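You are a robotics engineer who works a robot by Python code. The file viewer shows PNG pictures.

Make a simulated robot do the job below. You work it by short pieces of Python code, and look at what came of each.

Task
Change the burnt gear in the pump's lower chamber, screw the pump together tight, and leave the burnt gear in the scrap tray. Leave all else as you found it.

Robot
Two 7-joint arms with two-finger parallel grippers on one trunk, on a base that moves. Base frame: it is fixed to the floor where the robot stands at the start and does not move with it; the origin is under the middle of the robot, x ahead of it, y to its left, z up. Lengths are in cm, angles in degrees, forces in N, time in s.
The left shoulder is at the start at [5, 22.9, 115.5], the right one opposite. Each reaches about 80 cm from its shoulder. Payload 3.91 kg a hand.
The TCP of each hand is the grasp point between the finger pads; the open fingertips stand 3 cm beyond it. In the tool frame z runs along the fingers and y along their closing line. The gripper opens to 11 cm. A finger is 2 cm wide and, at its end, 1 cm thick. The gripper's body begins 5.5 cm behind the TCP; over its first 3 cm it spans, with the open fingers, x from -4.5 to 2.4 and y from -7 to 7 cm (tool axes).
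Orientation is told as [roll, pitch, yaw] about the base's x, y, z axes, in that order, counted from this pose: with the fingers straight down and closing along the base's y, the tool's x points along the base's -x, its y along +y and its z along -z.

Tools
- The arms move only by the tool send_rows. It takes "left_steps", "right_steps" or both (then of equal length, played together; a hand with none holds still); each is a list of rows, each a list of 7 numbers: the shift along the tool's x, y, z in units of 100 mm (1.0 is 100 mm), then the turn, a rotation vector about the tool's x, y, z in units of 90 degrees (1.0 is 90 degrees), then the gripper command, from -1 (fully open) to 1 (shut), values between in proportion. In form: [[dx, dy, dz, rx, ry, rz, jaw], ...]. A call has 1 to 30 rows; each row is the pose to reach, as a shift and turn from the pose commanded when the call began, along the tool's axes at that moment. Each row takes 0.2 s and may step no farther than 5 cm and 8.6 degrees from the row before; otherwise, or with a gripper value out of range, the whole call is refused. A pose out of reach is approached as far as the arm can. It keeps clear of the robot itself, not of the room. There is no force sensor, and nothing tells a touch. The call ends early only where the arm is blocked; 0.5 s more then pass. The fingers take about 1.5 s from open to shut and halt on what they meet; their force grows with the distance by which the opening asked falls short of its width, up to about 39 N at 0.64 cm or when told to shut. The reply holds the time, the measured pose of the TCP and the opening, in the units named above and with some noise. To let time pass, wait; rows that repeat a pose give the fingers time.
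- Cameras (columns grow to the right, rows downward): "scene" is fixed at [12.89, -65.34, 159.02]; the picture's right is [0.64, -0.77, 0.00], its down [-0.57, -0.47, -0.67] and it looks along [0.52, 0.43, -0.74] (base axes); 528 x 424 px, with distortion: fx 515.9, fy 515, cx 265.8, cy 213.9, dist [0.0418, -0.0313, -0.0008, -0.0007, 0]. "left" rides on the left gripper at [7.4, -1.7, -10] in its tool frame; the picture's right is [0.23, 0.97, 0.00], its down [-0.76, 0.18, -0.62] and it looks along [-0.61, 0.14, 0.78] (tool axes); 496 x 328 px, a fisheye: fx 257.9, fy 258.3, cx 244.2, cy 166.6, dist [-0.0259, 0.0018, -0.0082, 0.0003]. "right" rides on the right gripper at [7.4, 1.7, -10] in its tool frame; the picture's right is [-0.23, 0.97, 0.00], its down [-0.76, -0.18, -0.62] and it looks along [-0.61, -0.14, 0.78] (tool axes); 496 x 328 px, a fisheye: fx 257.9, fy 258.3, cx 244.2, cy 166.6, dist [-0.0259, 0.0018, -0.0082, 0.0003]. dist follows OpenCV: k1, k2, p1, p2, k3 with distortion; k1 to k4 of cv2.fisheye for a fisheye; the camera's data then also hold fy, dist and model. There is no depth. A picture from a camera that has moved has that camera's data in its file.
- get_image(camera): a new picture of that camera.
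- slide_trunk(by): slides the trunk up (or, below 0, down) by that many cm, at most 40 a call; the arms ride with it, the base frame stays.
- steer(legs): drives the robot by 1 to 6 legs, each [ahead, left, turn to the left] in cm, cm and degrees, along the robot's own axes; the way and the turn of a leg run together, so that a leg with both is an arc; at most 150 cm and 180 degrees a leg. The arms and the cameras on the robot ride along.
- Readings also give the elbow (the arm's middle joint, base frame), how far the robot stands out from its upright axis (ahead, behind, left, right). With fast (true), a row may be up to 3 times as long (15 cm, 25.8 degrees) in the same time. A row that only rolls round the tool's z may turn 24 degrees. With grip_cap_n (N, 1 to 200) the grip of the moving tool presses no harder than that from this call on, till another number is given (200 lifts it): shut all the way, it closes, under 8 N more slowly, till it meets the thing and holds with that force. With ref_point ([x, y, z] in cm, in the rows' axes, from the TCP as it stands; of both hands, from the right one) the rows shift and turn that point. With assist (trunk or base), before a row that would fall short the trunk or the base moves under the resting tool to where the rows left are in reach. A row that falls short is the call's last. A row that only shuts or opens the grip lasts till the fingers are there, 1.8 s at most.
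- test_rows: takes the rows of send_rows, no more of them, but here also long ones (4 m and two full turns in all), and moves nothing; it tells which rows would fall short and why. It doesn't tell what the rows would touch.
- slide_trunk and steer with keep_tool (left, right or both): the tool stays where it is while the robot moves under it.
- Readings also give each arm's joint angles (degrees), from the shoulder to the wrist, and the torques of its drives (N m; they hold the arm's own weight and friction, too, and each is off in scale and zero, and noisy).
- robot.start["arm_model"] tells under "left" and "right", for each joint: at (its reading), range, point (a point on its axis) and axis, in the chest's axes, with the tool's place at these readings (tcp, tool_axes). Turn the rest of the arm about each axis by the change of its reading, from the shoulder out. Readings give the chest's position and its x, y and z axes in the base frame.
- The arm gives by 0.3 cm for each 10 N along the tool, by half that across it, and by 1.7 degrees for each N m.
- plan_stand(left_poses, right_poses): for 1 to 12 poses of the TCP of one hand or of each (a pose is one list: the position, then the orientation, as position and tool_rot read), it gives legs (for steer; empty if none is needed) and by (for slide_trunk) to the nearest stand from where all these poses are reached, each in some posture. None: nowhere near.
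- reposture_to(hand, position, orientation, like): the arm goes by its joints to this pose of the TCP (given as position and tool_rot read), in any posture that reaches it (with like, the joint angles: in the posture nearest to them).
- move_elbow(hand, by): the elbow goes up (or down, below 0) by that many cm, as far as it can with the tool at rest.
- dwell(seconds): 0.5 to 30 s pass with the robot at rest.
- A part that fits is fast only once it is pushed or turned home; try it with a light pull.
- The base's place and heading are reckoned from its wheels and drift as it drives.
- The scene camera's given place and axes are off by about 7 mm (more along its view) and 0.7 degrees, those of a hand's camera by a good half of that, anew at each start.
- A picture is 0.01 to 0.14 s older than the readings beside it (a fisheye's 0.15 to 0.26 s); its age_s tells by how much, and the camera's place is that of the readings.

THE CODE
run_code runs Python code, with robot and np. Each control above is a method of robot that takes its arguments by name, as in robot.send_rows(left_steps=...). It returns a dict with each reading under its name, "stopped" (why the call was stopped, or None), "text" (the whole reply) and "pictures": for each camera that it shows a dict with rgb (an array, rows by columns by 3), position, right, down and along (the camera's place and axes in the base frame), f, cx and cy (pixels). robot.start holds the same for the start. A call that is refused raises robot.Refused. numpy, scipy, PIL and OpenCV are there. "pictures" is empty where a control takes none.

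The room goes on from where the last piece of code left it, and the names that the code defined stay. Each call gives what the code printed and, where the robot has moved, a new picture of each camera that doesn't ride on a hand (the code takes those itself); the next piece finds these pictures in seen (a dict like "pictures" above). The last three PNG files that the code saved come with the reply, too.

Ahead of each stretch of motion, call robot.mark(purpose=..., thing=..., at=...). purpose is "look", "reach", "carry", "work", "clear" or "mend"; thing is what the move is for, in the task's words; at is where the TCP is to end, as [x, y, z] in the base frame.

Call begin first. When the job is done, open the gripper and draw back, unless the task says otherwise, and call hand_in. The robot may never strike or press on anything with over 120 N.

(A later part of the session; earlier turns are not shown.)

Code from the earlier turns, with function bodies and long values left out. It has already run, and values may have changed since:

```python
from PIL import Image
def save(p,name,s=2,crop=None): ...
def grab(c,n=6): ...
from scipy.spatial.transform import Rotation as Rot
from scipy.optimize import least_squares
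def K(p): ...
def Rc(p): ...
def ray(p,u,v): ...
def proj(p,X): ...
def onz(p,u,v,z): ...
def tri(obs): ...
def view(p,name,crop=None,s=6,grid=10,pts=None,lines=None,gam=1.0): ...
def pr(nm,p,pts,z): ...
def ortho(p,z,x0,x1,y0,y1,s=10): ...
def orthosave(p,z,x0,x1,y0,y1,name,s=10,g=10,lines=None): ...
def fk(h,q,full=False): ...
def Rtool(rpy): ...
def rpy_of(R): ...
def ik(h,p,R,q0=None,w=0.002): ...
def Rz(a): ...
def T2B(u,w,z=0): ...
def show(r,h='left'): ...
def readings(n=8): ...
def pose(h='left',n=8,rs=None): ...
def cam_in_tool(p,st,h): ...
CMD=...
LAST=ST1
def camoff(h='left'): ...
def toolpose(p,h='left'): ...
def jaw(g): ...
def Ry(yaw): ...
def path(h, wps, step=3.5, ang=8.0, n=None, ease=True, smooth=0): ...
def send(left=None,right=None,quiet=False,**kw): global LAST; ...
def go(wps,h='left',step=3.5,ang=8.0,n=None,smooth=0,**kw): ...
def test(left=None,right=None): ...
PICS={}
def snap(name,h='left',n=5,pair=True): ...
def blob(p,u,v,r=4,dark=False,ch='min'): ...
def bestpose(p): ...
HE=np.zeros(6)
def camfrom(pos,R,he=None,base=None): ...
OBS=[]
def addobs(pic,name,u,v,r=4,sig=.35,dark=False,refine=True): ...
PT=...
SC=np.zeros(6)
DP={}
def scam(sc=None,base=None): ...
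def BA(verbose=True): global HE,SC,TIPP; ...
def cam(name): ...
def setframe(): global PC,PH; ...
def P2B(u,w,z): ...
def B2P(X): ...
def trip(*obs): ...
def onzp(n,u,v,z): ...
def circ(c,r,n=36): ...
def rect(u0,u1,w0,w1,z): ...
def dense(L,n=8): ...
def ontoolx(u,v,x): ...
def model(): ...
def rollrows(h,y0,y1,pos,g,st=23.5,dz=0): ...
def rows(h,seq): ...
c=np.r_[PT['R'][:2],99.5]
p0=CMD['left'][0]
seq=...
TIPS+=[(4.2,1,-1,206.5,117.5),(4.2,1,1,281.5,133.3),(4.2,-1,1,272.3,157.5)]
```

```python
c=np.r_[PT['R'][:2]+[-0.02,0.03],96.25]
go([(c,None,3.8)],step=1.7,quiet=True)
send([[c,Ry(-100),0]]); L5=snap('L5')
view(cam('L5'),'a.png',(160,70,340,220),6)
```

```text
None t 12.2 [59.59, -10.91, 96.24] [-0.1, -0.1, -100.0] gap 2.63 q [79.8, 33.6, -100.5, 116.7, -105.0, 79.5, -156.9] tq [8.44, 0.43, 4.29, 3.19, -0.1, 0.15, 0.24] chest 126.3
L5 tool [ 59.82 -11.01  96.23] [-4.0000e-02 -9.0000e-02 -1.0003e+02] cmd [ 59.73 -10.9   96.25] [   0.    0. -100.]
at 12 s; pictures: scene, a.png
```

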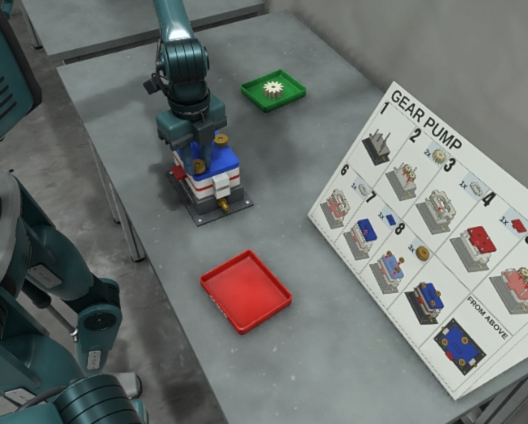

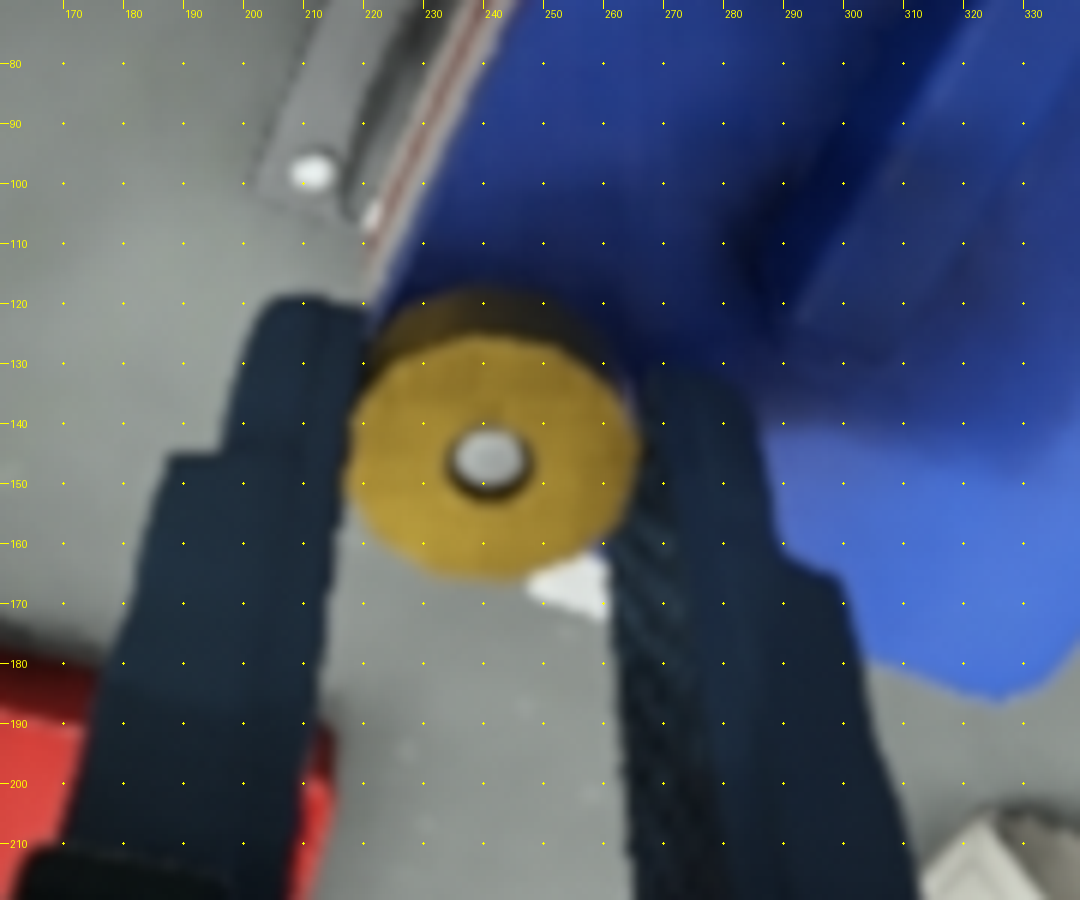

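```python
robot.mark(purpose='work',thing='first thumb nut',at=list(c))
send(rollrows('left',-100,60,c,0)); L6=snap('L6')
view(cam('L6'),'a.png',(120,20,380,240),5,pts=[PT[k] for k in PT])
```

```text
None t 14.1 [59.69, -10.93, 96.39] [-0.2, -0.1, 60.1] gap 2.52 q [67.3, 34.3, -86.3, 116.9, -110.9, 90.3, 0.1] tq [8.79, -0.25, 4.77, 3.64, -0.47, -0.47, 0.29] chest 125.94
L6 tool [ 59.7  -10.91  96.31] [-1.000e-01 -6.000e-02  6.013e+01] cmd [ 59.73 -10.9   96.25] [ 0.  0. 60.]
at 14 s; pictures: scene, a.png
```

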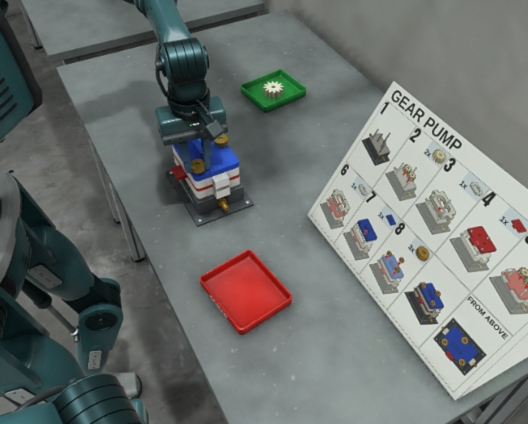

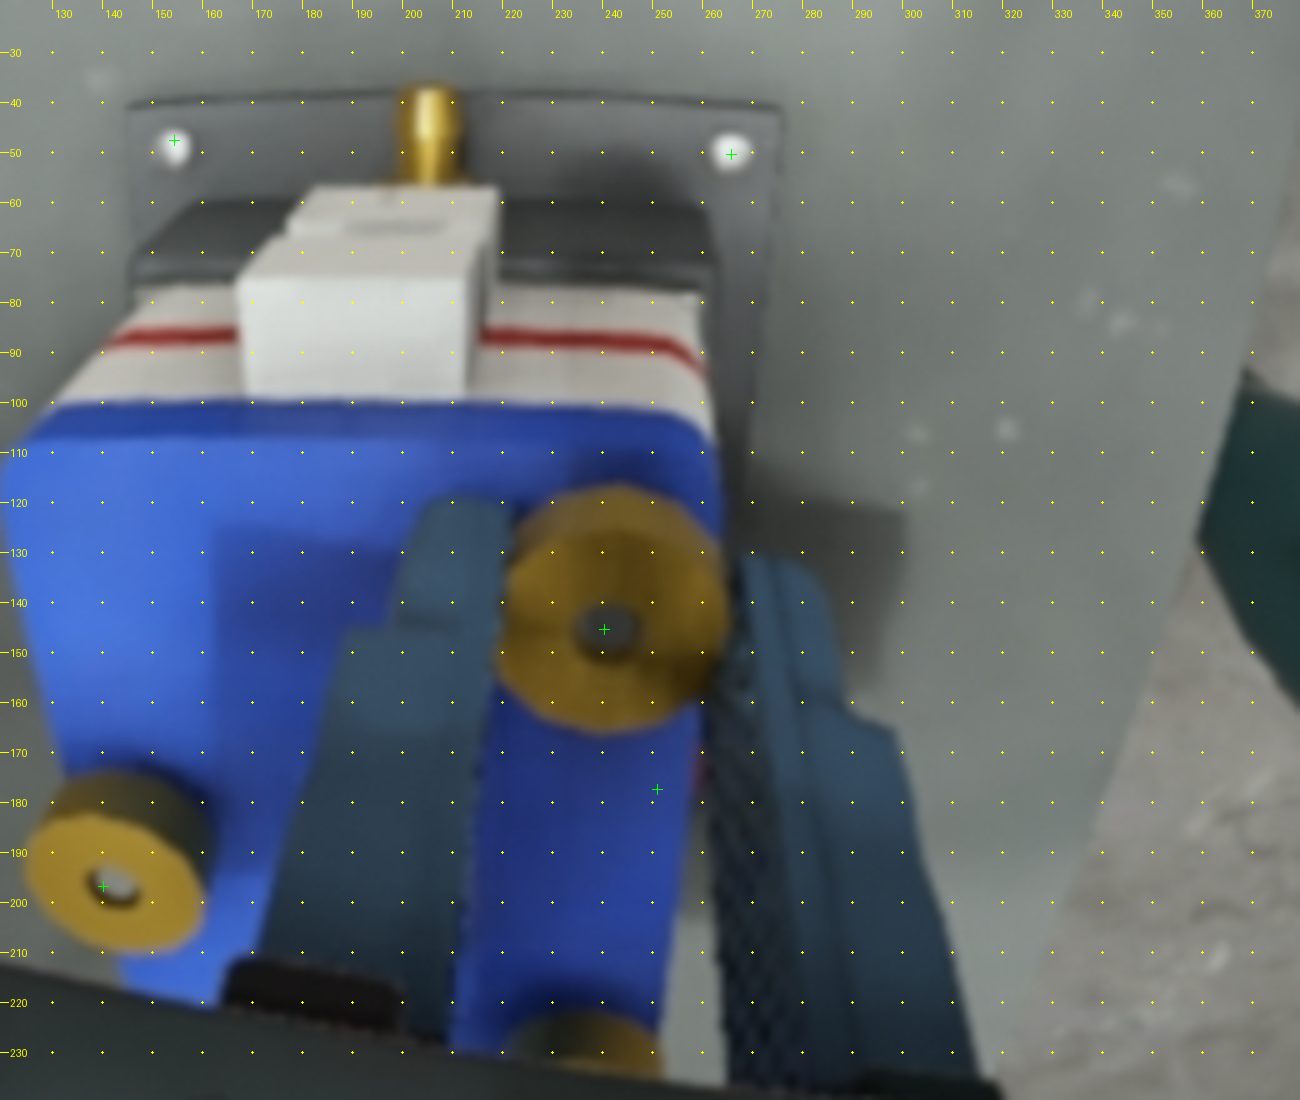

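```python
c=c+[0,0,.15]
send([[c,Ry(67),0]]+rollrows('left',67,225,c,0)); L7=snap('L7')
view(cam('L7'),'a.png',s=3,grid=20,pts=[PT[k] for k in PT])
def strip(names,crop,s,name,gam=.7):
    ims=[]
    for n in names:
        view(PICS[n],'_t.jpg',crop,s,gam=gam); ims.append(np.array(Image.open('_t.jpg')))
    Image.fromarray(np.hstack(ims)).save(name)
strip(['L5','L6','L7'],(205,110,280,175),7,'b.png')
```

```text
None t 16.0 [59.73, -11.03, 96.33] [-0.1, -0.2, -135.0] gap 2.52 q [48.5, 30.3, -65.6, 116.8, -121.5, 104.9, 157.4] tq [8.73, 1.25, 5.2, 4.62, -0.53, 0.68, 0.22] chest 126.15
L7 tool [ 59.75 -10.98  96.37] [  -0.14   -0.23 -134.91] cmd [ 59.73 -10.9   96.4 ] [   0.    0. -135.]
at 16 s; pictures: scene, a.png, b.png
```

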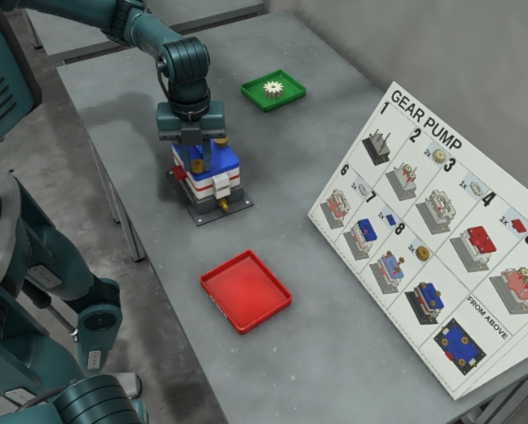

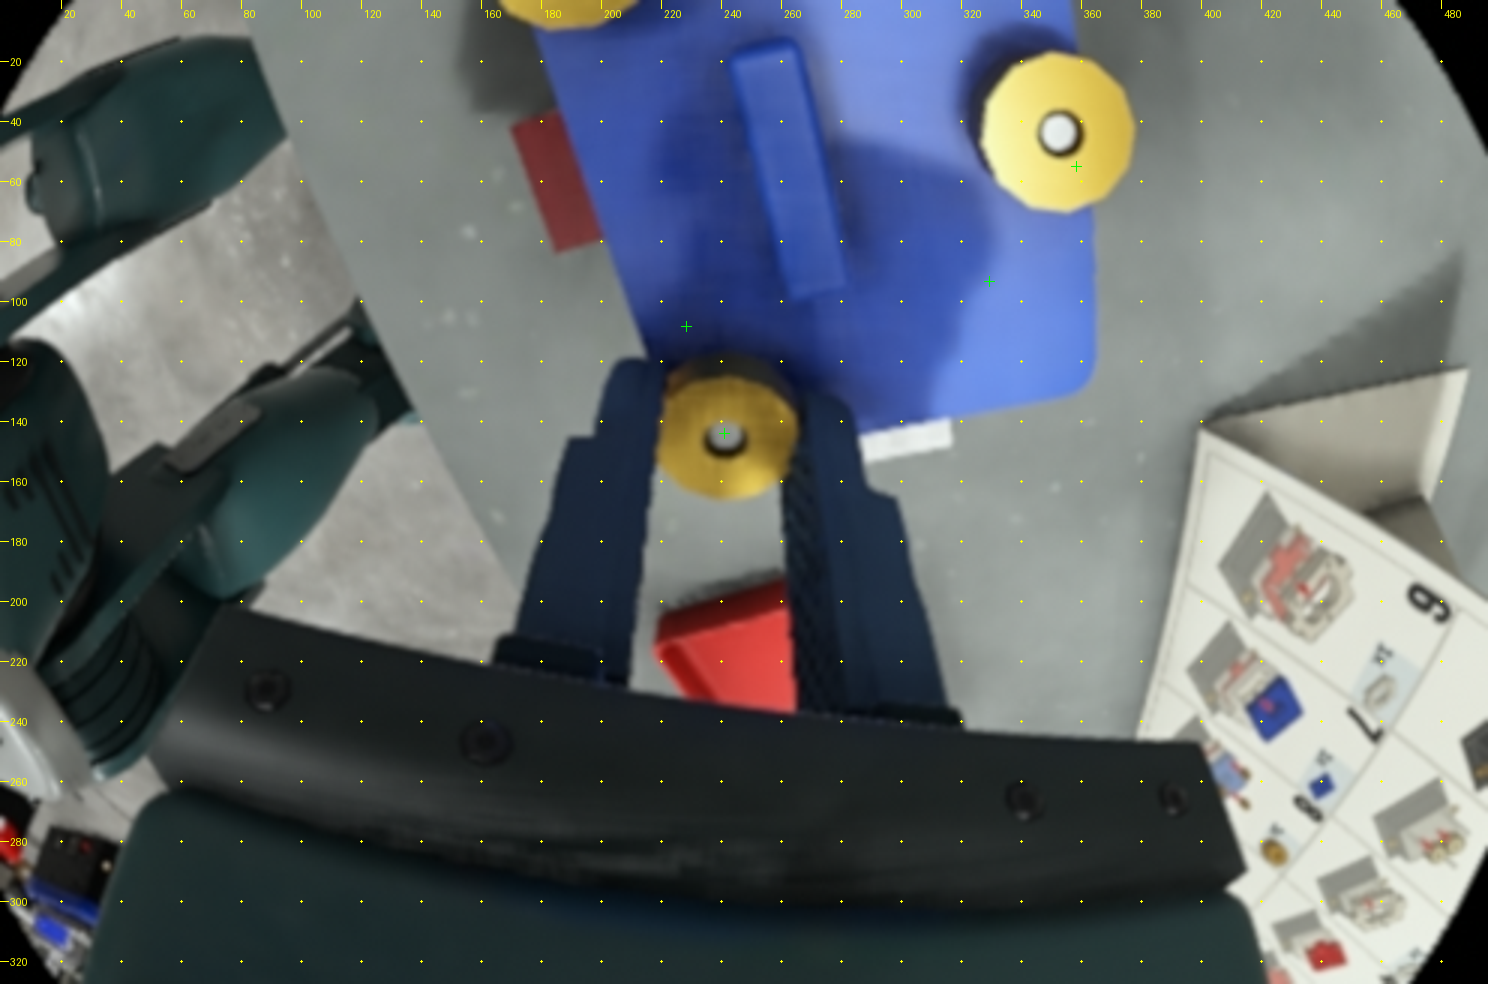

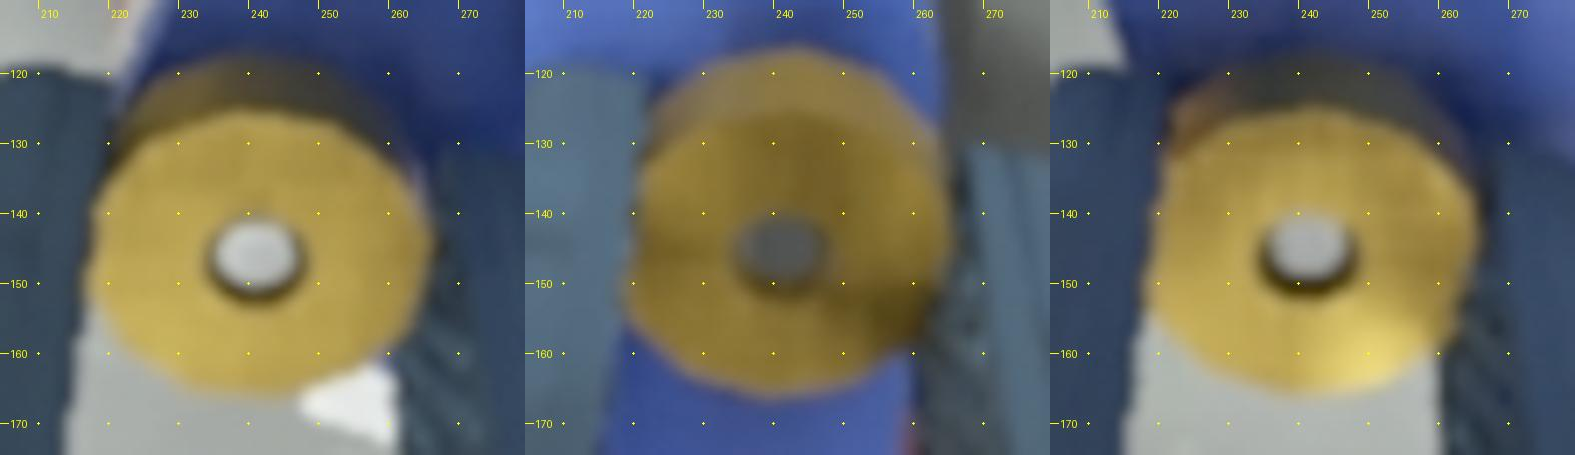

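```python
PRI={'L1':[.3,.3,.05,.06,.06,.5],'L2':[.12,.12,.12,.06,.06,1.],'L3':[.08,.08,.1,.06,.06,1.],'L4':[.05,.05,.05,.06,.06,3.],'L6':[.05,.05,.05,.06,.06,3.],'L7':[.05,.05,.05,.06,.06,3.]}
def BA(verbose=True):
    global HE,SC,TIPP
    pn=[k for k in PT if any(o[1]==k for o in OBS)]; cn=sorted({o[0] for o in OBS if o[0][0]!='S'}); bp={c:bestpose(PICS[c]) for c in cn}
    def unpack(x):
        return x[:6],x[6:12],x[12:15],dict(zip(pn,x[15:15+3*len(pn)].reshape(-1,3))),dict(zip(cn,x[15+3*len(pn):].reshape(-1,6)))
    byc={}
    for o in OBS: byc.setdefault(o[0],[]).append(o)
    def f(x,rep=False):
        he,sc,tp,pt,dp=unpack(x); res=[he[:3]/.35,he[3:]/.4,sc[:3]/1.5,sc[3:]/1.2,(tp-[1,3,0])/[.1,.06,.05]]
        for c,os in byc.items():
            if c[0]=='S': cam=scam(sc)
            else:
                cam=camfrom(bp[c][0]+dp[c][:3],Rot.from_rotvec(np.radians(dp[c][3:])).as_matrix()@bp[c][1],he); res+=[dp[c]/PRI.get(c,[.05,.05,.05,.06,.06,.08])]
            e=proj(cam,[pt[o[1]] for o in os])-[o[2:4] for o in os]; res.append((e/np.array([o[4] for o in os])[:,None]).ravel())
            if rep: print(c,{o[1]:a.round(1).tolist() for o,a in zip(os,e)},dp[c].round(2) if c in dp else '')
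        cam=camfrom(np.zeros(3),np.eye(3),he)
        e=proj(cam,[[sx*tp[0],sy*(g/2+tp[2]),tp[1]] for g,sx,sy,u,v in TIPS])-[t[3:] for t in TIPS]; res.append(e.ravel()/.8)
        return np.concatenate(res)
    x0=np.r_[HE,SC,[1,3,0],np.ravel([PT[k] for k in pn]),np.ravel([DP.get(c,np.zeros(6)) for c in cn])]
    s=least_squares(f,x0,loss='soft_l1',f_scale=2); HE,SC,TIPP,pt,dp=unpack(s.x); PT.update(pt); DP.update(dp)
    sd=unpack(np.sqrt(np.diag(np.linalg.inv(s.jac.T@s.jac))))
    if verbose: f(s.x,True)
    print('cost',s.cost,'HE',HE.round(2),sd[0].round(2),'SC',SC.round(2),'tip',TIPP.round(2))
    setframe()
    for k in pn: print(k,PT[k].round(2),sd[3][k].round(2),B2P(PT[k]).round(2))
addobs('L5','R',241,146,6); addobs('L5','s1',211.5,98,4.5)
addobs('L6','s1',265.8,50,5); addobs('L6','s3',154.5,49,5); addobs('L6','F',142.5,196.5,4.5,sig=.6)
addobs('L7','F',352.3,43.7,6.5); addobs('L7','R',241.3,144.3,5.5,sig=.6)
view(cam('L5'),'a.png',s=3,grid=20,pts=[PT[k] for k in PT])
u,v=proj(cam('L5'),PT['F'])[0]; addobs('L5','F',u,v-5,6); print(OBS[-1])
BA()
```

```text
('L5', 'F', np.float64(377.83), np.float64(127.76), 0.35)
L1 {'F': [-0.1, -0.0], 's3': [0.1, 0.0], 'G': [0.0, 0.2]} [ 0.01 -0.11 -0.    0.   -0.01 -0.14]
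L2 {'R': [0.0, -0.2], 'F': [0.1, 0.1], 'L': [0.0, 0.0], 's1': [0.0, 0.1], 's3': [-0.0, -0.1], 's2': [0.0, -0.0]} [-0.13  0.04  0.02  0.    0.01  0.17]
L3 {'R': [-0.1, -0.0], 'F': [-0.0, 0.1], 'L': [0.0, 0.0], 's1': [0.1, 0.1], 's3': [-0.0, -0.1], 'G': [-0.0, -0.0]} [ 0.    0.01  0.05  0.    0.   -0.48]
S0 {'s1': [0.1, 0.0], 's2': [0.0, 0.0], 's3': [-0.1, 0.0], 'R': [-0.1, 0.1], 'L': [0.1, 0.0], 'F': [0.1, -0.2], 'G': [-0.1, 0.1]} 
L4 {'R': [-0.0, -0.1], 'F': [-0.1, 0.0], 's1': [0.1, 0.1]} [-0.02 -0.   -0.01 -0.    0.    2.12]
L5 {'R': [0.3, 0.1], 's1': [-0.0, -0.0], 'F': [-0.1, -0.0]} [ 0.05 -0.03 -0.01 -0.    0.    0.  ]
L6 {'s1': [-0.0, -0.0], 's3': [-0.0, 0.0], 'F': [-0.0, -0.1]} [ 0.01 -0.02 -0.   -0.   -0.   -1.22]
L7 {'F': [0.1, -0.0], 'R': [-0.6, 0.0]} [-0.02  0.04  0.01  0.   -0.   -3.2 ]
cost 11.198598588767863 HE [ 0.57  0.05  0.21 -0.08 -0.21 -0.03] [0.07 0.05 0.1  0.16 0.17 0.18] SC [ 1.77 -0.13 -0.41  0.51  0.19  0.81] tip [0.94 2.99 0.09]
[64.31 -7.91  0.  ] -20.85
F [67.68 -9.09 93.99] [0.07 0.05 0.1 ] [ 3.57  0.1  93.99]
R [ 59.71 -10.96  93.98] [0.03 0.03 0.09] [-3.22 -4.49 93.98]
L [62.99 -2.36 93.94] [0.1  0.15 0.21] [-3.21  4.72 93.94]
s1 [ 56.79 -13.11  82.62] [0.04 0.04 0.15] [-5.18 -7.53 82.62]
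s2 [62.14  0.98 82.77] [0.13 0.19 0.32] [-5.19  7.54 82.77]
s3 [ 66.48 -16.81  82.59] [0.09 0.07 0.21] [ 5.19 -7.54 82.59]
G [99.08  3.86 83.79] [0.68 0.51 0.62] [28.3  23.37 83.79]
at 16 s; pictures: a.png
```

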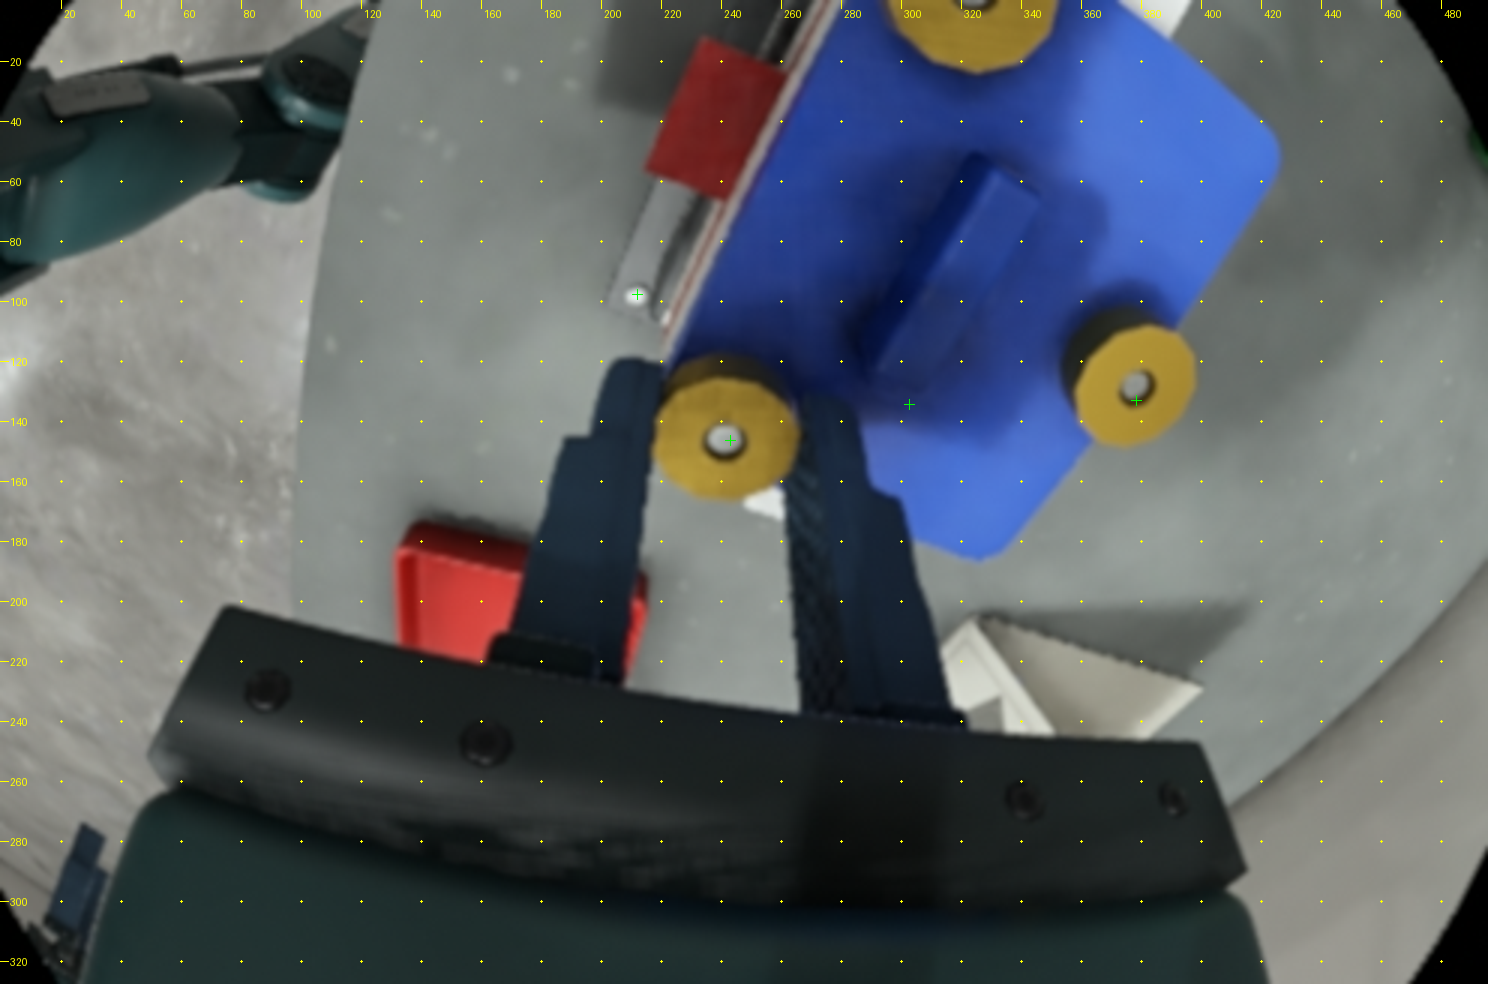

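```python
print('rib -w,-u',trip(('L2',263.5,90.3),('L3',204.5,117.3),('S0',200.2,152.7),('L7',263.3,99.5)))
print('rib -w,+u',trip(('L2',256.5,95.3),('S0',205,151),('L7',282,95.5)))
print('rib +w,-u',trip(('L2',285,120),('L7',243,18),('L5',331,56)))
print('rib +w,+u',trip(('L2',278.5,124),('L7',264,13.5),('L5',346.5,66)))
print('nut top',trip(('L2',264.5,62),('L3',230.2,95.6),('S0',197,164.2),('L5',241,146.8),('L4',240,118)))
print('nutF top',trip(('L7',352.9,44.2),('L3',149.8,129.3),('L5',378.3,128.7),('L6',142.1,197.3)))
```

```text
rib -w,-u (array([-1.43, -2.03, 94.14]), [[0.3, 0.1], [0.1, 0.6], [0.4, 0.3], [-0.2, 0.5]])
rib -w,+u (array([-0.49, -1.99, 94.18]), [[-0.0, 0.4], [0.1, 0.1], [-0.7, 0.3]])
rib +w,-u (array([-1.39,  2.22, 94.04]), [[0.1, -0.1], [0.2, 0.4], [0.4, -0.3]])
rib +w,+u (array([-0.47,  2.21, 94.12]), [[-0.5, 0.3], [-0.7, 0.9], [-0.1, -0.9]])
nut top (array([-3.22, -4.5 , 94.07]), [[0.2, -0.0], [-0.2, 0.1], [0.1, 0.0], [-0.1, -0.1], [-0.2, 0.2]])
nutF top (array([3.560e+00, 9.000e-02, 9.411e+01]), [[0.0, 0.1], [-0.1, 0.2], [0.0, 0.1], [0.2, -0.3]])
at 16 s; pictures: none, as the robot has not moved
```

```python
YA,YB=-105,225
def swing(xy,z,y0,y1,g=3.3):
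    # open, roll back, end at height z
    p=CMD['left'][0]; s=np.sign(y1-y0); c=np.r_[xy,z]
    return [[p.copy(),Ry(y0),g],[c,Ry(y0+8*s),g]]+rollrows('left',y0+8*s,y1,c,g)
def stroke(xy,z0,z1,y0,y1,hold=1):
    s=np.sign(y1-y0); c0=np.r_[xy,z0]; cm=np.r_[xy,(z0+z1)/2]; c1=np.r_[xy,z1]; ym=(y0+y1)/2
    return [[c0,Ry(y0),0],[cm,Ry(y0+8*s),0]]+rollrows('left',y0+8*s,ym,cm,0)+[[c1,Ry(ym+8*s),0]]+rollrows('left',ym+8*s,y1,c1,0)+[[c1,Ry(y1),0]]*hold
xy=PT['R'][:2]+[0.0,0.03]
send(swing(xy,96.4,YB,YA),quiet=True)
send(stroke(xy,96.4,96.85,YA,YB)); snap('L8')
strip(['L5','L7','L8'],(205,110,280,175),7,'b.png')
```

```text
None t 23.9 [59.8, -10.92, 96.54] [-0.3, -0.2, -135.0] gap 2.65 q [50.9, 31.0, -67.7, 116.9, -119.6, 103.8, 158.5] tq [11.05, 0.05, 7.71, 5.43, -1.07, 0.16, 0.3] chest 126.16
L8 tool [ 59.78 -10.94  96.53] [  -0.3    -0.14 -135.15] cmd [ 59.71 -10.93  96.85] [   0.    0. -135.]
at 24 s; pictures: scene, b.png
```

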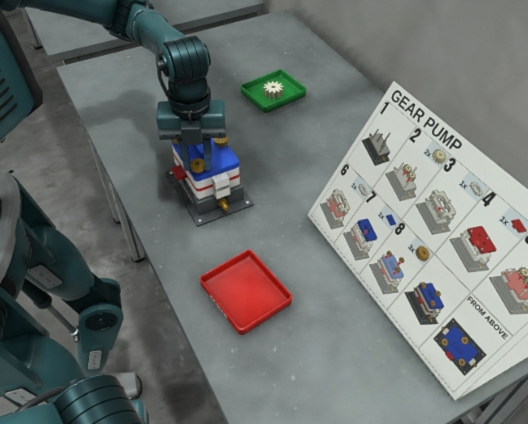

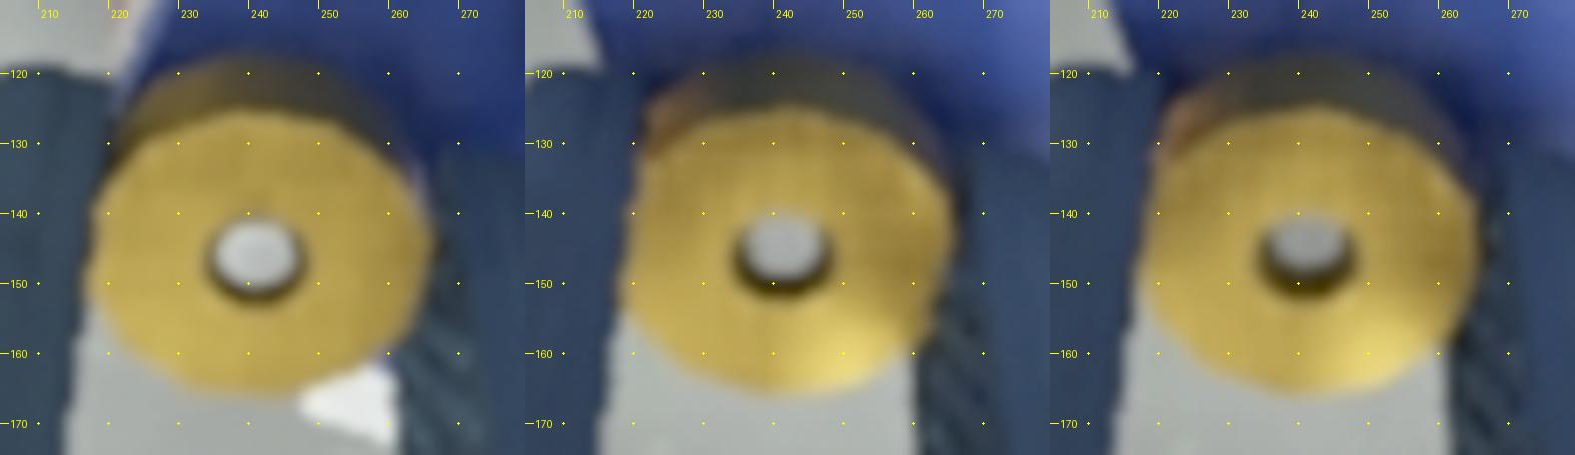

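```python
def zbest(): 
    s=LAST; A=np.array(s['chest axes']).T; a,_=fk('left',s['left_joint angles']); return .65*s['left_position'][2]+.35*(A@a+s['chest position'])[2]
z=96.54; names=['L8']
for k in range(3,6):
    send(swing(xy,z,YB,YA),quiet=True)
    send(stroke(xy,z,z+.45,YA,YB)); snap('R%d'%k); names.append('R%d'%k)
    print(k,'rise',zbest()-z)
    if zbest()-z>.3: break
    z+=.138
strip(names,(205,110,280,175),5,'b.png')
```

```text
None t 31.9 [59.67, -10.95, 96.66] [-0.3, -0.3, -135.1] gap 2.66 q [51.8, 31.3, -68.6, 117.0, -118.9, 103.0, 159.1] tq [10.74, 0.99, 7.03, 6.76, -0.64, 0.69, 0.25] chest 126.16
R3 tool [ 59.63 -11.05  96.69] [  -0.24   -0.33 -135.03] cmd [ 59.71 -10.93  96.99] [   0.    0. -135.]
3 rise 0.11937024654069717
None t 40.0 [59.63, -10.94, 96.78] [-0.2, -0.3, -134.8] gap 2.51 q [53.4, 31.7, -70.0, 117.2, -117.9, 102.1, 160.1] tq [9.87, 1.95, 6.23, 5.7, -0.44, 1.29, 0.19] chest 126.05
R4 tool [ 59.85 -11.05  96.89] [-1.3000e-01 -3.6000e-01 -1.3487e+02] cmd [ 59.71 -10.93  97.13] [   0.    0. -135.]
4 rise 0.10269856016383017
None t 47.9 [59.75, -11.0, 97.35] [-0.3, 0.2, -134.9] gap 2.64 q [54.8, 31.6, -70.7, 117.1, -116.8, 102.3, 160.5] tq [8.24, 0.85, 4.74, 4.33, -0.46, -0.38, 0.23] chest 126.07
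R5 tool [ 59.89 -11.06  97.3 ] [  -0.28    0.21 -134.81] cmd [ 59.71 -10.93  97.27] [   0.    0. -135.]
5 rise 0.49830562987979476
at 48 s; pictures: scene, b.png
```

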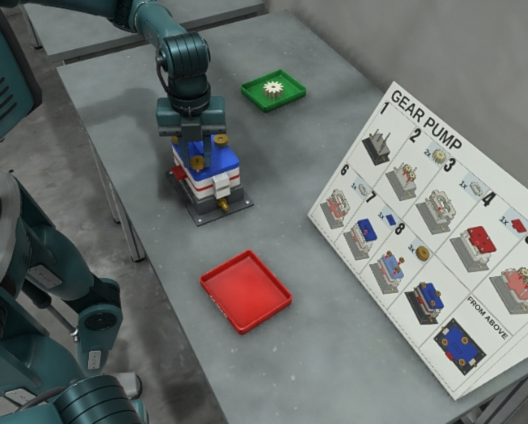

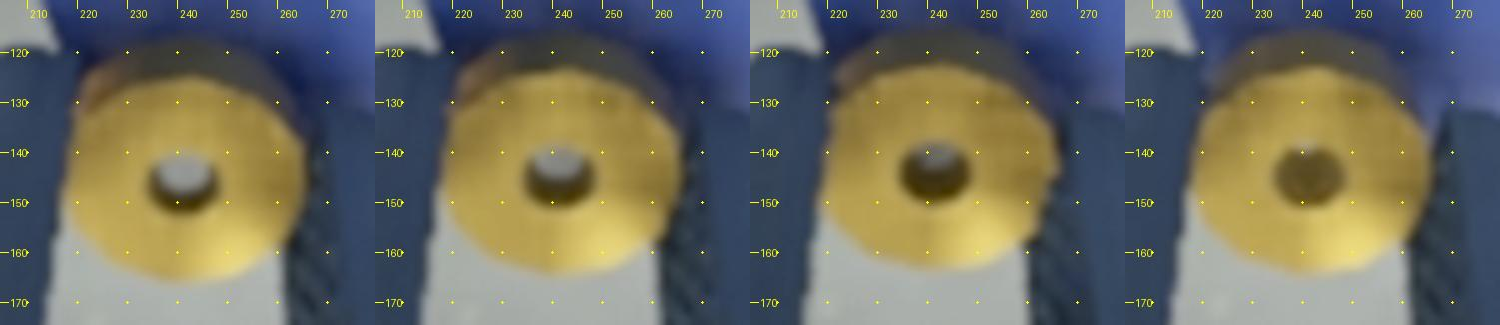

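```python
def sp(n,u,v): return (n,*blob(PICS[n],u,v,3,ch='mean'))
print(trip(sp('L2',317,24),sp('L3',292.7,90.5),sp('L6',321,105.5)))
print(trip(sp('L2',307,32),sp('L3',278.3,89.3),sp('L6',302.5,106)))
print(trip(sp('L2',313,38.5),sp('L3',278,98.5),sp('L6',303,116.5)))
NUTP={'R':P2B(15,-4,0),'F':P2B(15,2,0),'L':P2B(15,8,0)}
robot.mark(purpose='carry',thing='first thumb nut',at=list(NUTP['R']+[0,0,85.8]))
c=CMD['left'][0]
seq=path('left',[(c+[0,0,1.5],225,0,.8),(c+[0,0,3.5],220,0,2),(P2B(9,-4,100.5),190,0),(NUTP['R']+[0,0,97],175,0),(NUTP['R']+[0,0,90],160,0)],smooth=1)
seq+=[seq[-1]]
test(seq); send(seq); snap('N1'); S1=grab('scene'); PICS['S1']=S1
view(cam('N1'),'a.png',s=3,grid=20); view(cam('S1'),'b.png',(160,90,300,230),8)
```

```text
(array([-11.65,  -1.98,  81.87]), [[-0.0, -0.0], [-0.1, 0.1], [0.1, -0.1]])
(array([-9.7 , -1.72, 82.01]), [[-0.1, 0.0], [-0.0, 0.2], [0.1, -0.2]])
(array([-9.96, -0.44, 81.93]), [[0.0, -0.0], [-0.0, -0.0], [-0.0, 0.0]])
every row is in reach
None t 50.7 [76.81, -16.91, 89.82] [0.0, 0.2, 159.7] gap 2.64 q [62.4, 26.0, -76.6, 72.5, -113.8, 83.2, 62.6] tq [11.24, 0.03, 4.01, 4.58, 0.14, 0.26, 0.17] chest 126.07
N1 tool [ 76.98 -16.89  89.93] [-5.0000e-02  5.0000e-02  1.5968e+02] cmd [ 76.9  -16.99  90.  ] [  0.   0. 160.]
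at 51 s; pictures: scene, a.png, b.png
```

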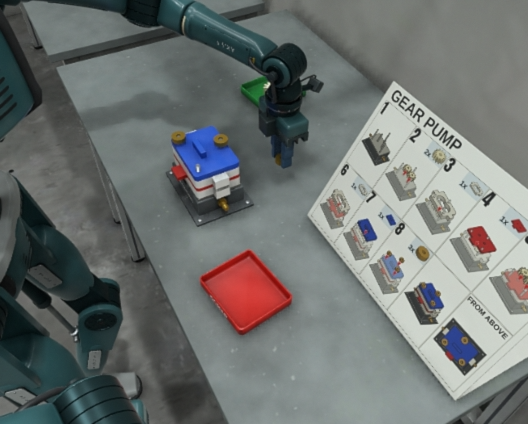

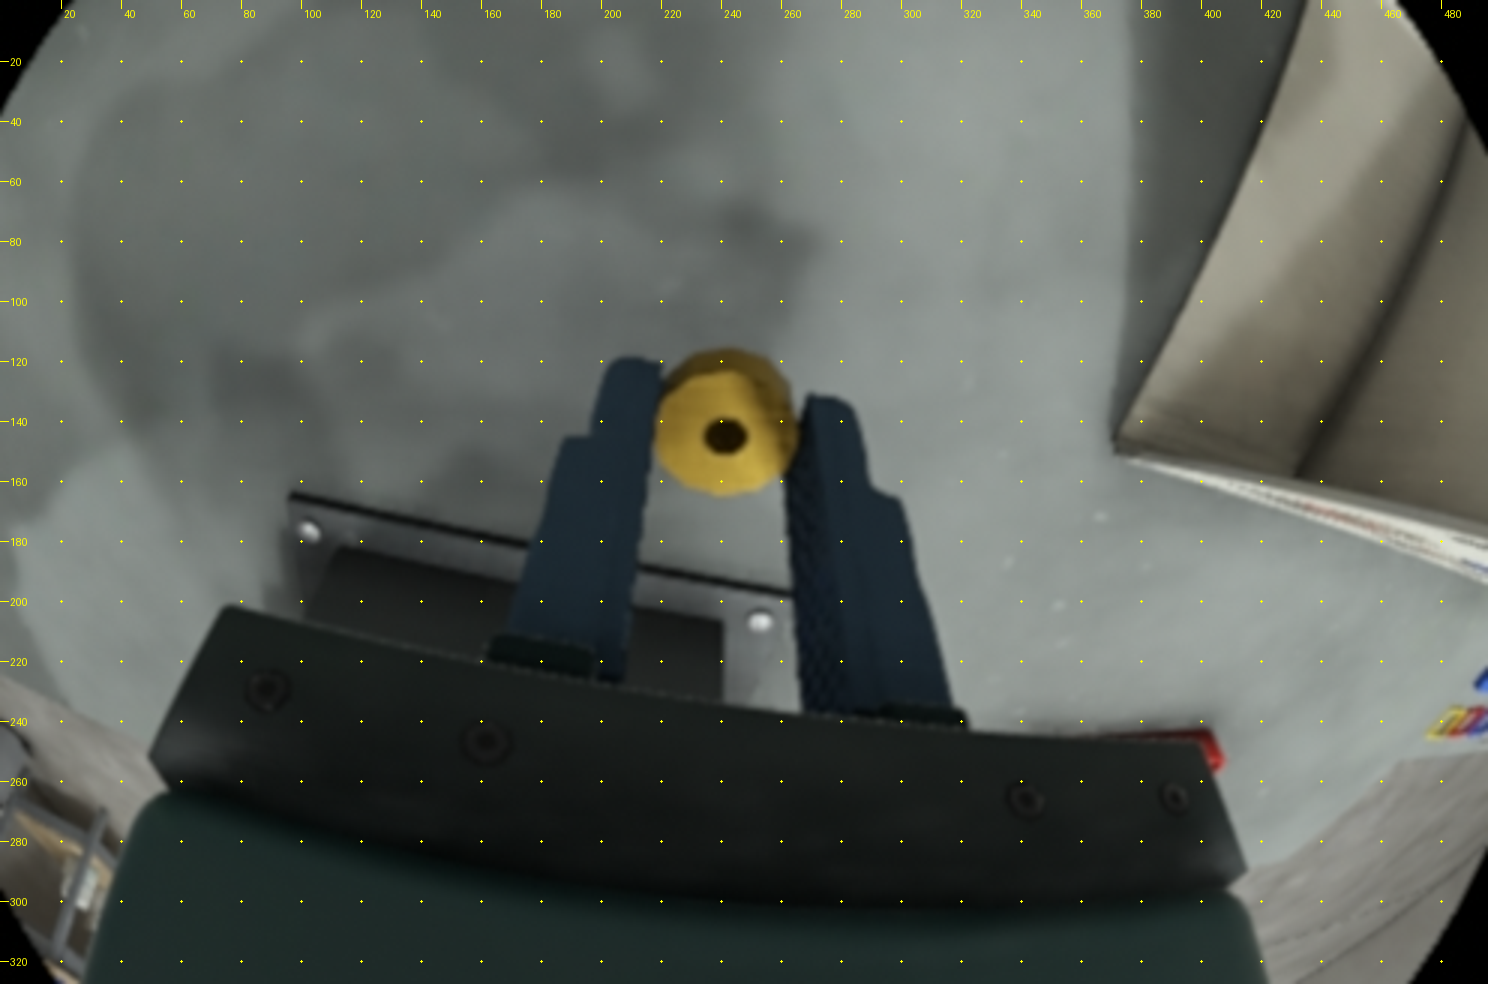

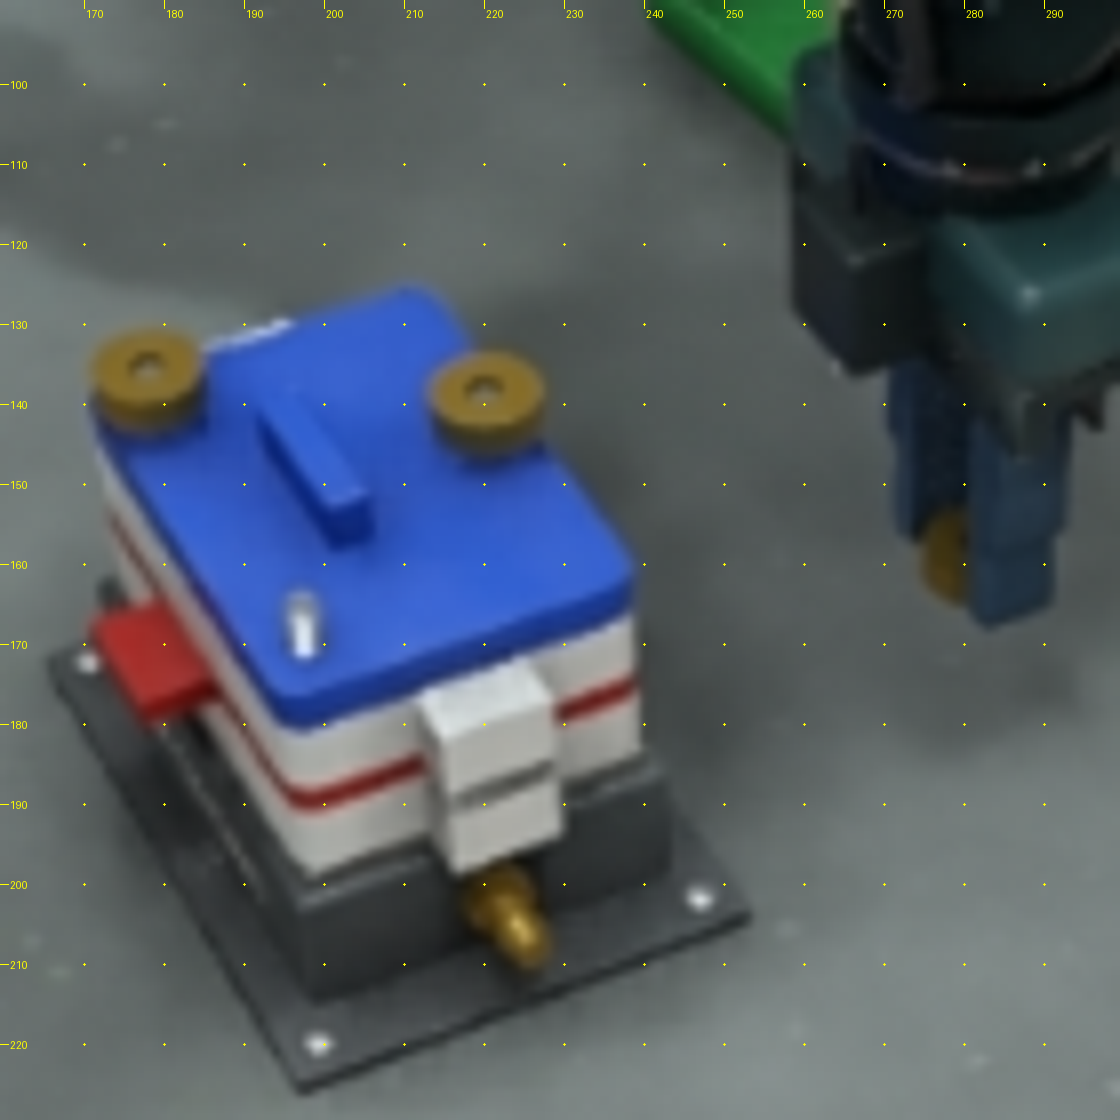

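```python
n=NUTP['R']
go([(n+[0,0,86.8],160,0,1.7),(n+[0,0,85.8],160,0,.5)]); 
robot.mark(purpose='reach',thing='second thumb nut',at=[*PT['F'][:2],96.25])
send([[n+[0,0,85.8],Ry(160),4.0]]); snap('N2')
xy=PT['F'][:2].copy()
seq=path('left',[(n+[0,0,88],160,4,2.2),(n+[0,0,97],136,4),(np.r_[xy,99.5],104,4)],smooth=1)
seq+=rollrows('left',104,-97,np.r_[xy,99.5],4)+[[np.r_[xy,98.5],Ry(-105),4]]*2
send(seq); snap('F0')
view(cam('N2'),'a.png',(160,70,340,220),5); view(cam('F0'),'b.png',s=3,grid=20,pts=[PT[k] for k in PT])
```

```text
None t 51.8 [77.1, -17.07, 85.72] [0.0, 0.0, 159.7] gap 2.64 q [59.6, 23.3, -77.9, 66.0, -115.4, 78.4, 60.1] tq [10.7, 0.16, 3.7, 5.05, 0.01, 0.12, 0.27] chest 126.07
None t 52.4 [77.08, -17.07, 85.72] [-0.1, 0.0, 159.7] gap 3.96 q [59.6, 23.3, -77.9, 66.0, -115.4, 78.4, 60.1] tq [11.07, 0.01, 3.4, 4.86, 0.09, 0.15, 0.24] chest 126.07
N2 tool [ 77.07 -17.08  85.78] [-1.1000e-01  2.0000e-02  1.5973e+02] cmd [ 76.9  -16.99  85.8 ] [  0.   0. 160.]
None t 56.7 [67.7, -9.11, 98.99] [0.0, 0.2, -101.6] gap 3.96 q [99.9, 38.9, -117.9, 111.6, -90.6, 67.2, -172.8] tq [8.78, -0.47, 4.4, 1.05, 0.0, 0.28, 0.19] chest 126.21
F0 tool [67.65 -9.2  99.03] [-5.0000e-02  9.0000e-02 -1.0165e+02] cmd [67.68 -9.09 98.5 ] [   0.    0. -105.]
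at 57 s; pictures: scene, a.png, b.png
```

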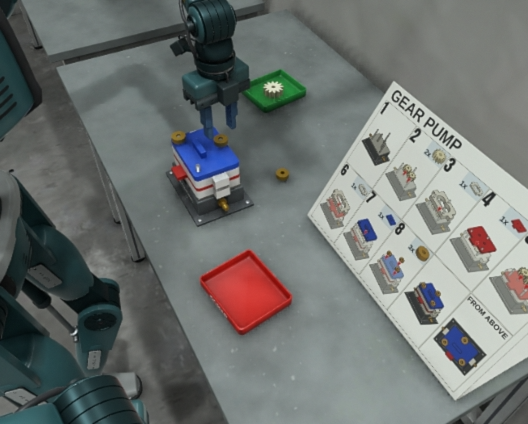

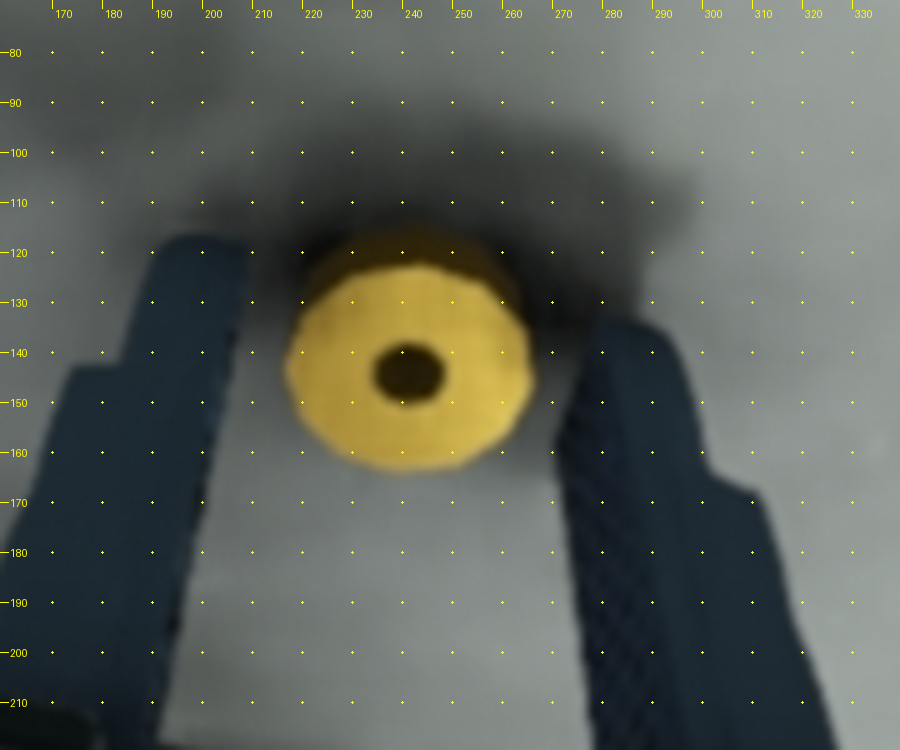

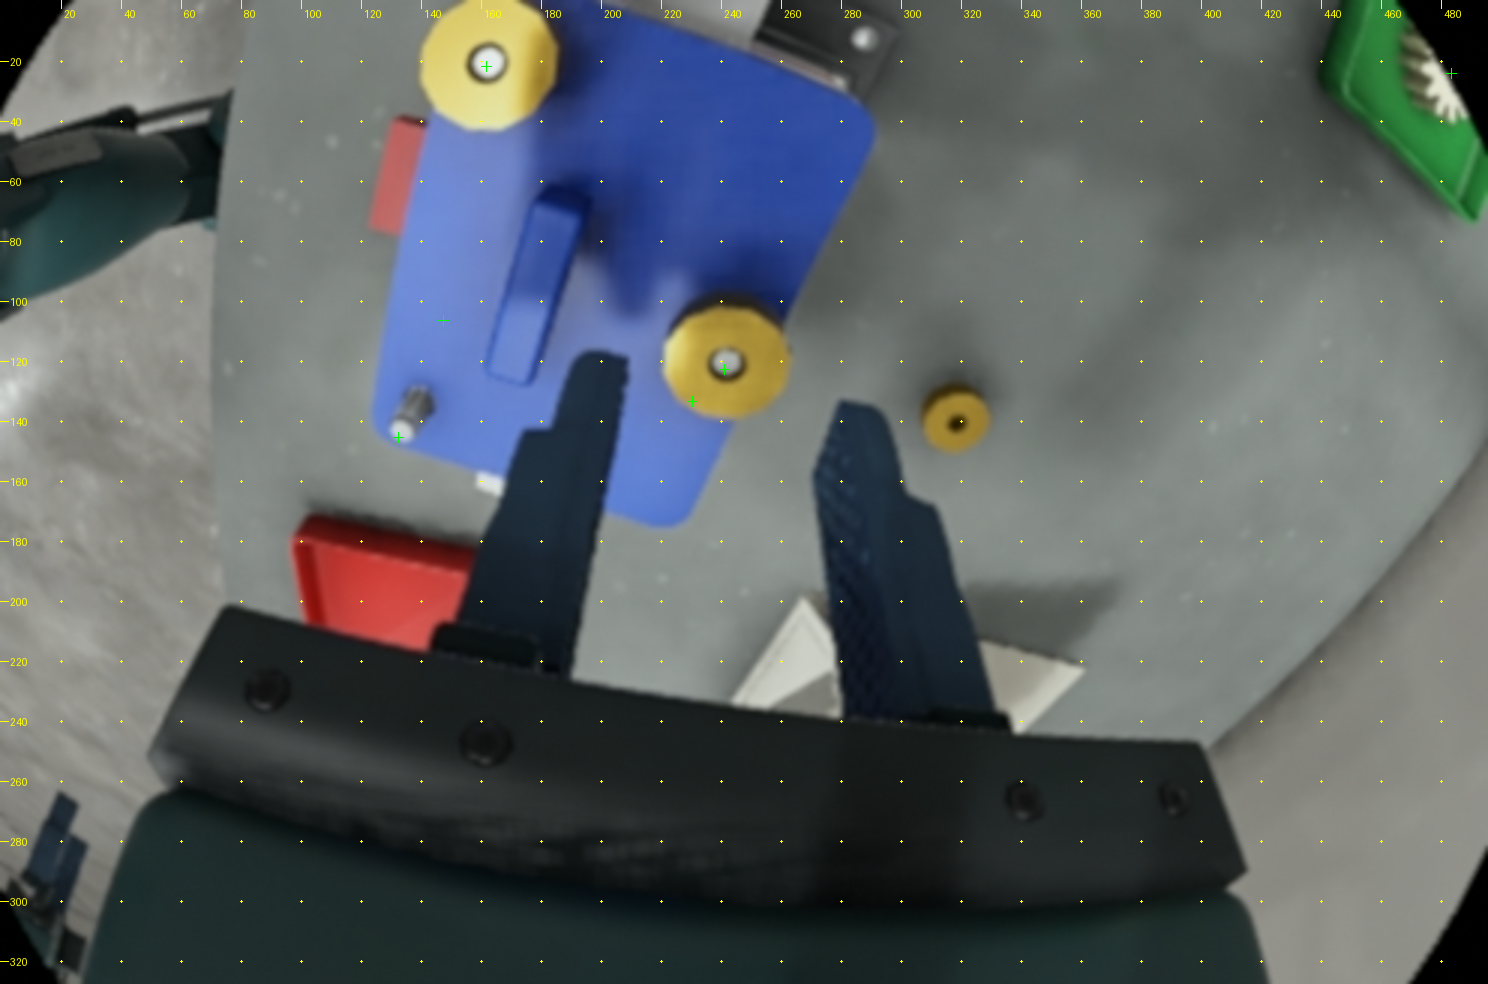

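```python
print(LAST['text'])
print(bestpose(PICS['F0'])[0],rpy_of(bestpose(PICS['F0'])[1]))
# which pose does the robot count from? probe with test_rows only
for a in (0.2,1,2.5,3.2,4):
    print(a,robot.test_rows(left_steps=[[0,0,0,0,0,a/90,jaw(4)]])['text'])
```

```text
time: 56.7
left_position: [67.7, -9.11, 98.99]
left_tool_rot: [0.0, 0.2, -101.6]
left_finger_gap: 3.96
left_joint angles: [99.9, 38.9, -117.9, 111.6, -90.6, 67.2, -172.8]
left_joint torques: [8.78, -0.47, 4.4, 1.05, 0.0, 0.28, 0.19]
left_elbow: [74.75, 17.66, 129.59]
left hand out of reach, approached as far as the arm can: row 18 (row 18: joint 7 at its end (1 is at the shoulder); short by 0.4 cm and 4.0 degrees)
right_position: [17.51, -45.55, 97.08]
right_tool_rot: [0.2, 0.1, -37.9]
right_finger_gap: 11.03
right_joint angles: [44.3, 107.8, -76.3, 128.6, -99.2, 58.3, -154.9]
right_joint torques: [1.28, 5.47, 3.77, 0.85, -0.07, -0.03, 0.07]
right_elbow: [-6.84, -37.96, 132.12]
left joints allow a turn about the tool's z of: [0.0, -340.0]
trunk travel left (down, up): [-48.1, 2.2]
robot x, y, heading: [25.95, 3.72, -38.1]
stands out: [47.0, 29.5, 47.9, 59.0]
chest position: [25.9, 3.95, 126.21]
chest axes: [[0.7882, -0.6154, 0.0], [0.6154, 0.7882, 0.0], [0.0, 0.0, 1.0]]
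[67.70968575 -9.09808539 98.99217038] [ 3.78328247e-03  1.24217976e-01 -1.01643040e+02]
0.2 every row is in reach
1 every row is in reach
2.5 every row is in reach
3.2 left hand would fall short: row 1 (row 1: joint 7 at its end (1 is at the shoulder); short by 0.0 cm and 3.0 degrees; another posture of the arm reaches the last pose; with assist the robot looks for a place from which the rows are in reach)
4 left hand would fall short: row 1 (row 1: joint 7 at its end (1 is at the shoulder); short by 0.0 cm and 4.0 degrees; another posture of the arm reaches the last pose; with assist the robot looks for a place from which the rows are in reach)
at 57 s; pictures: scene
```

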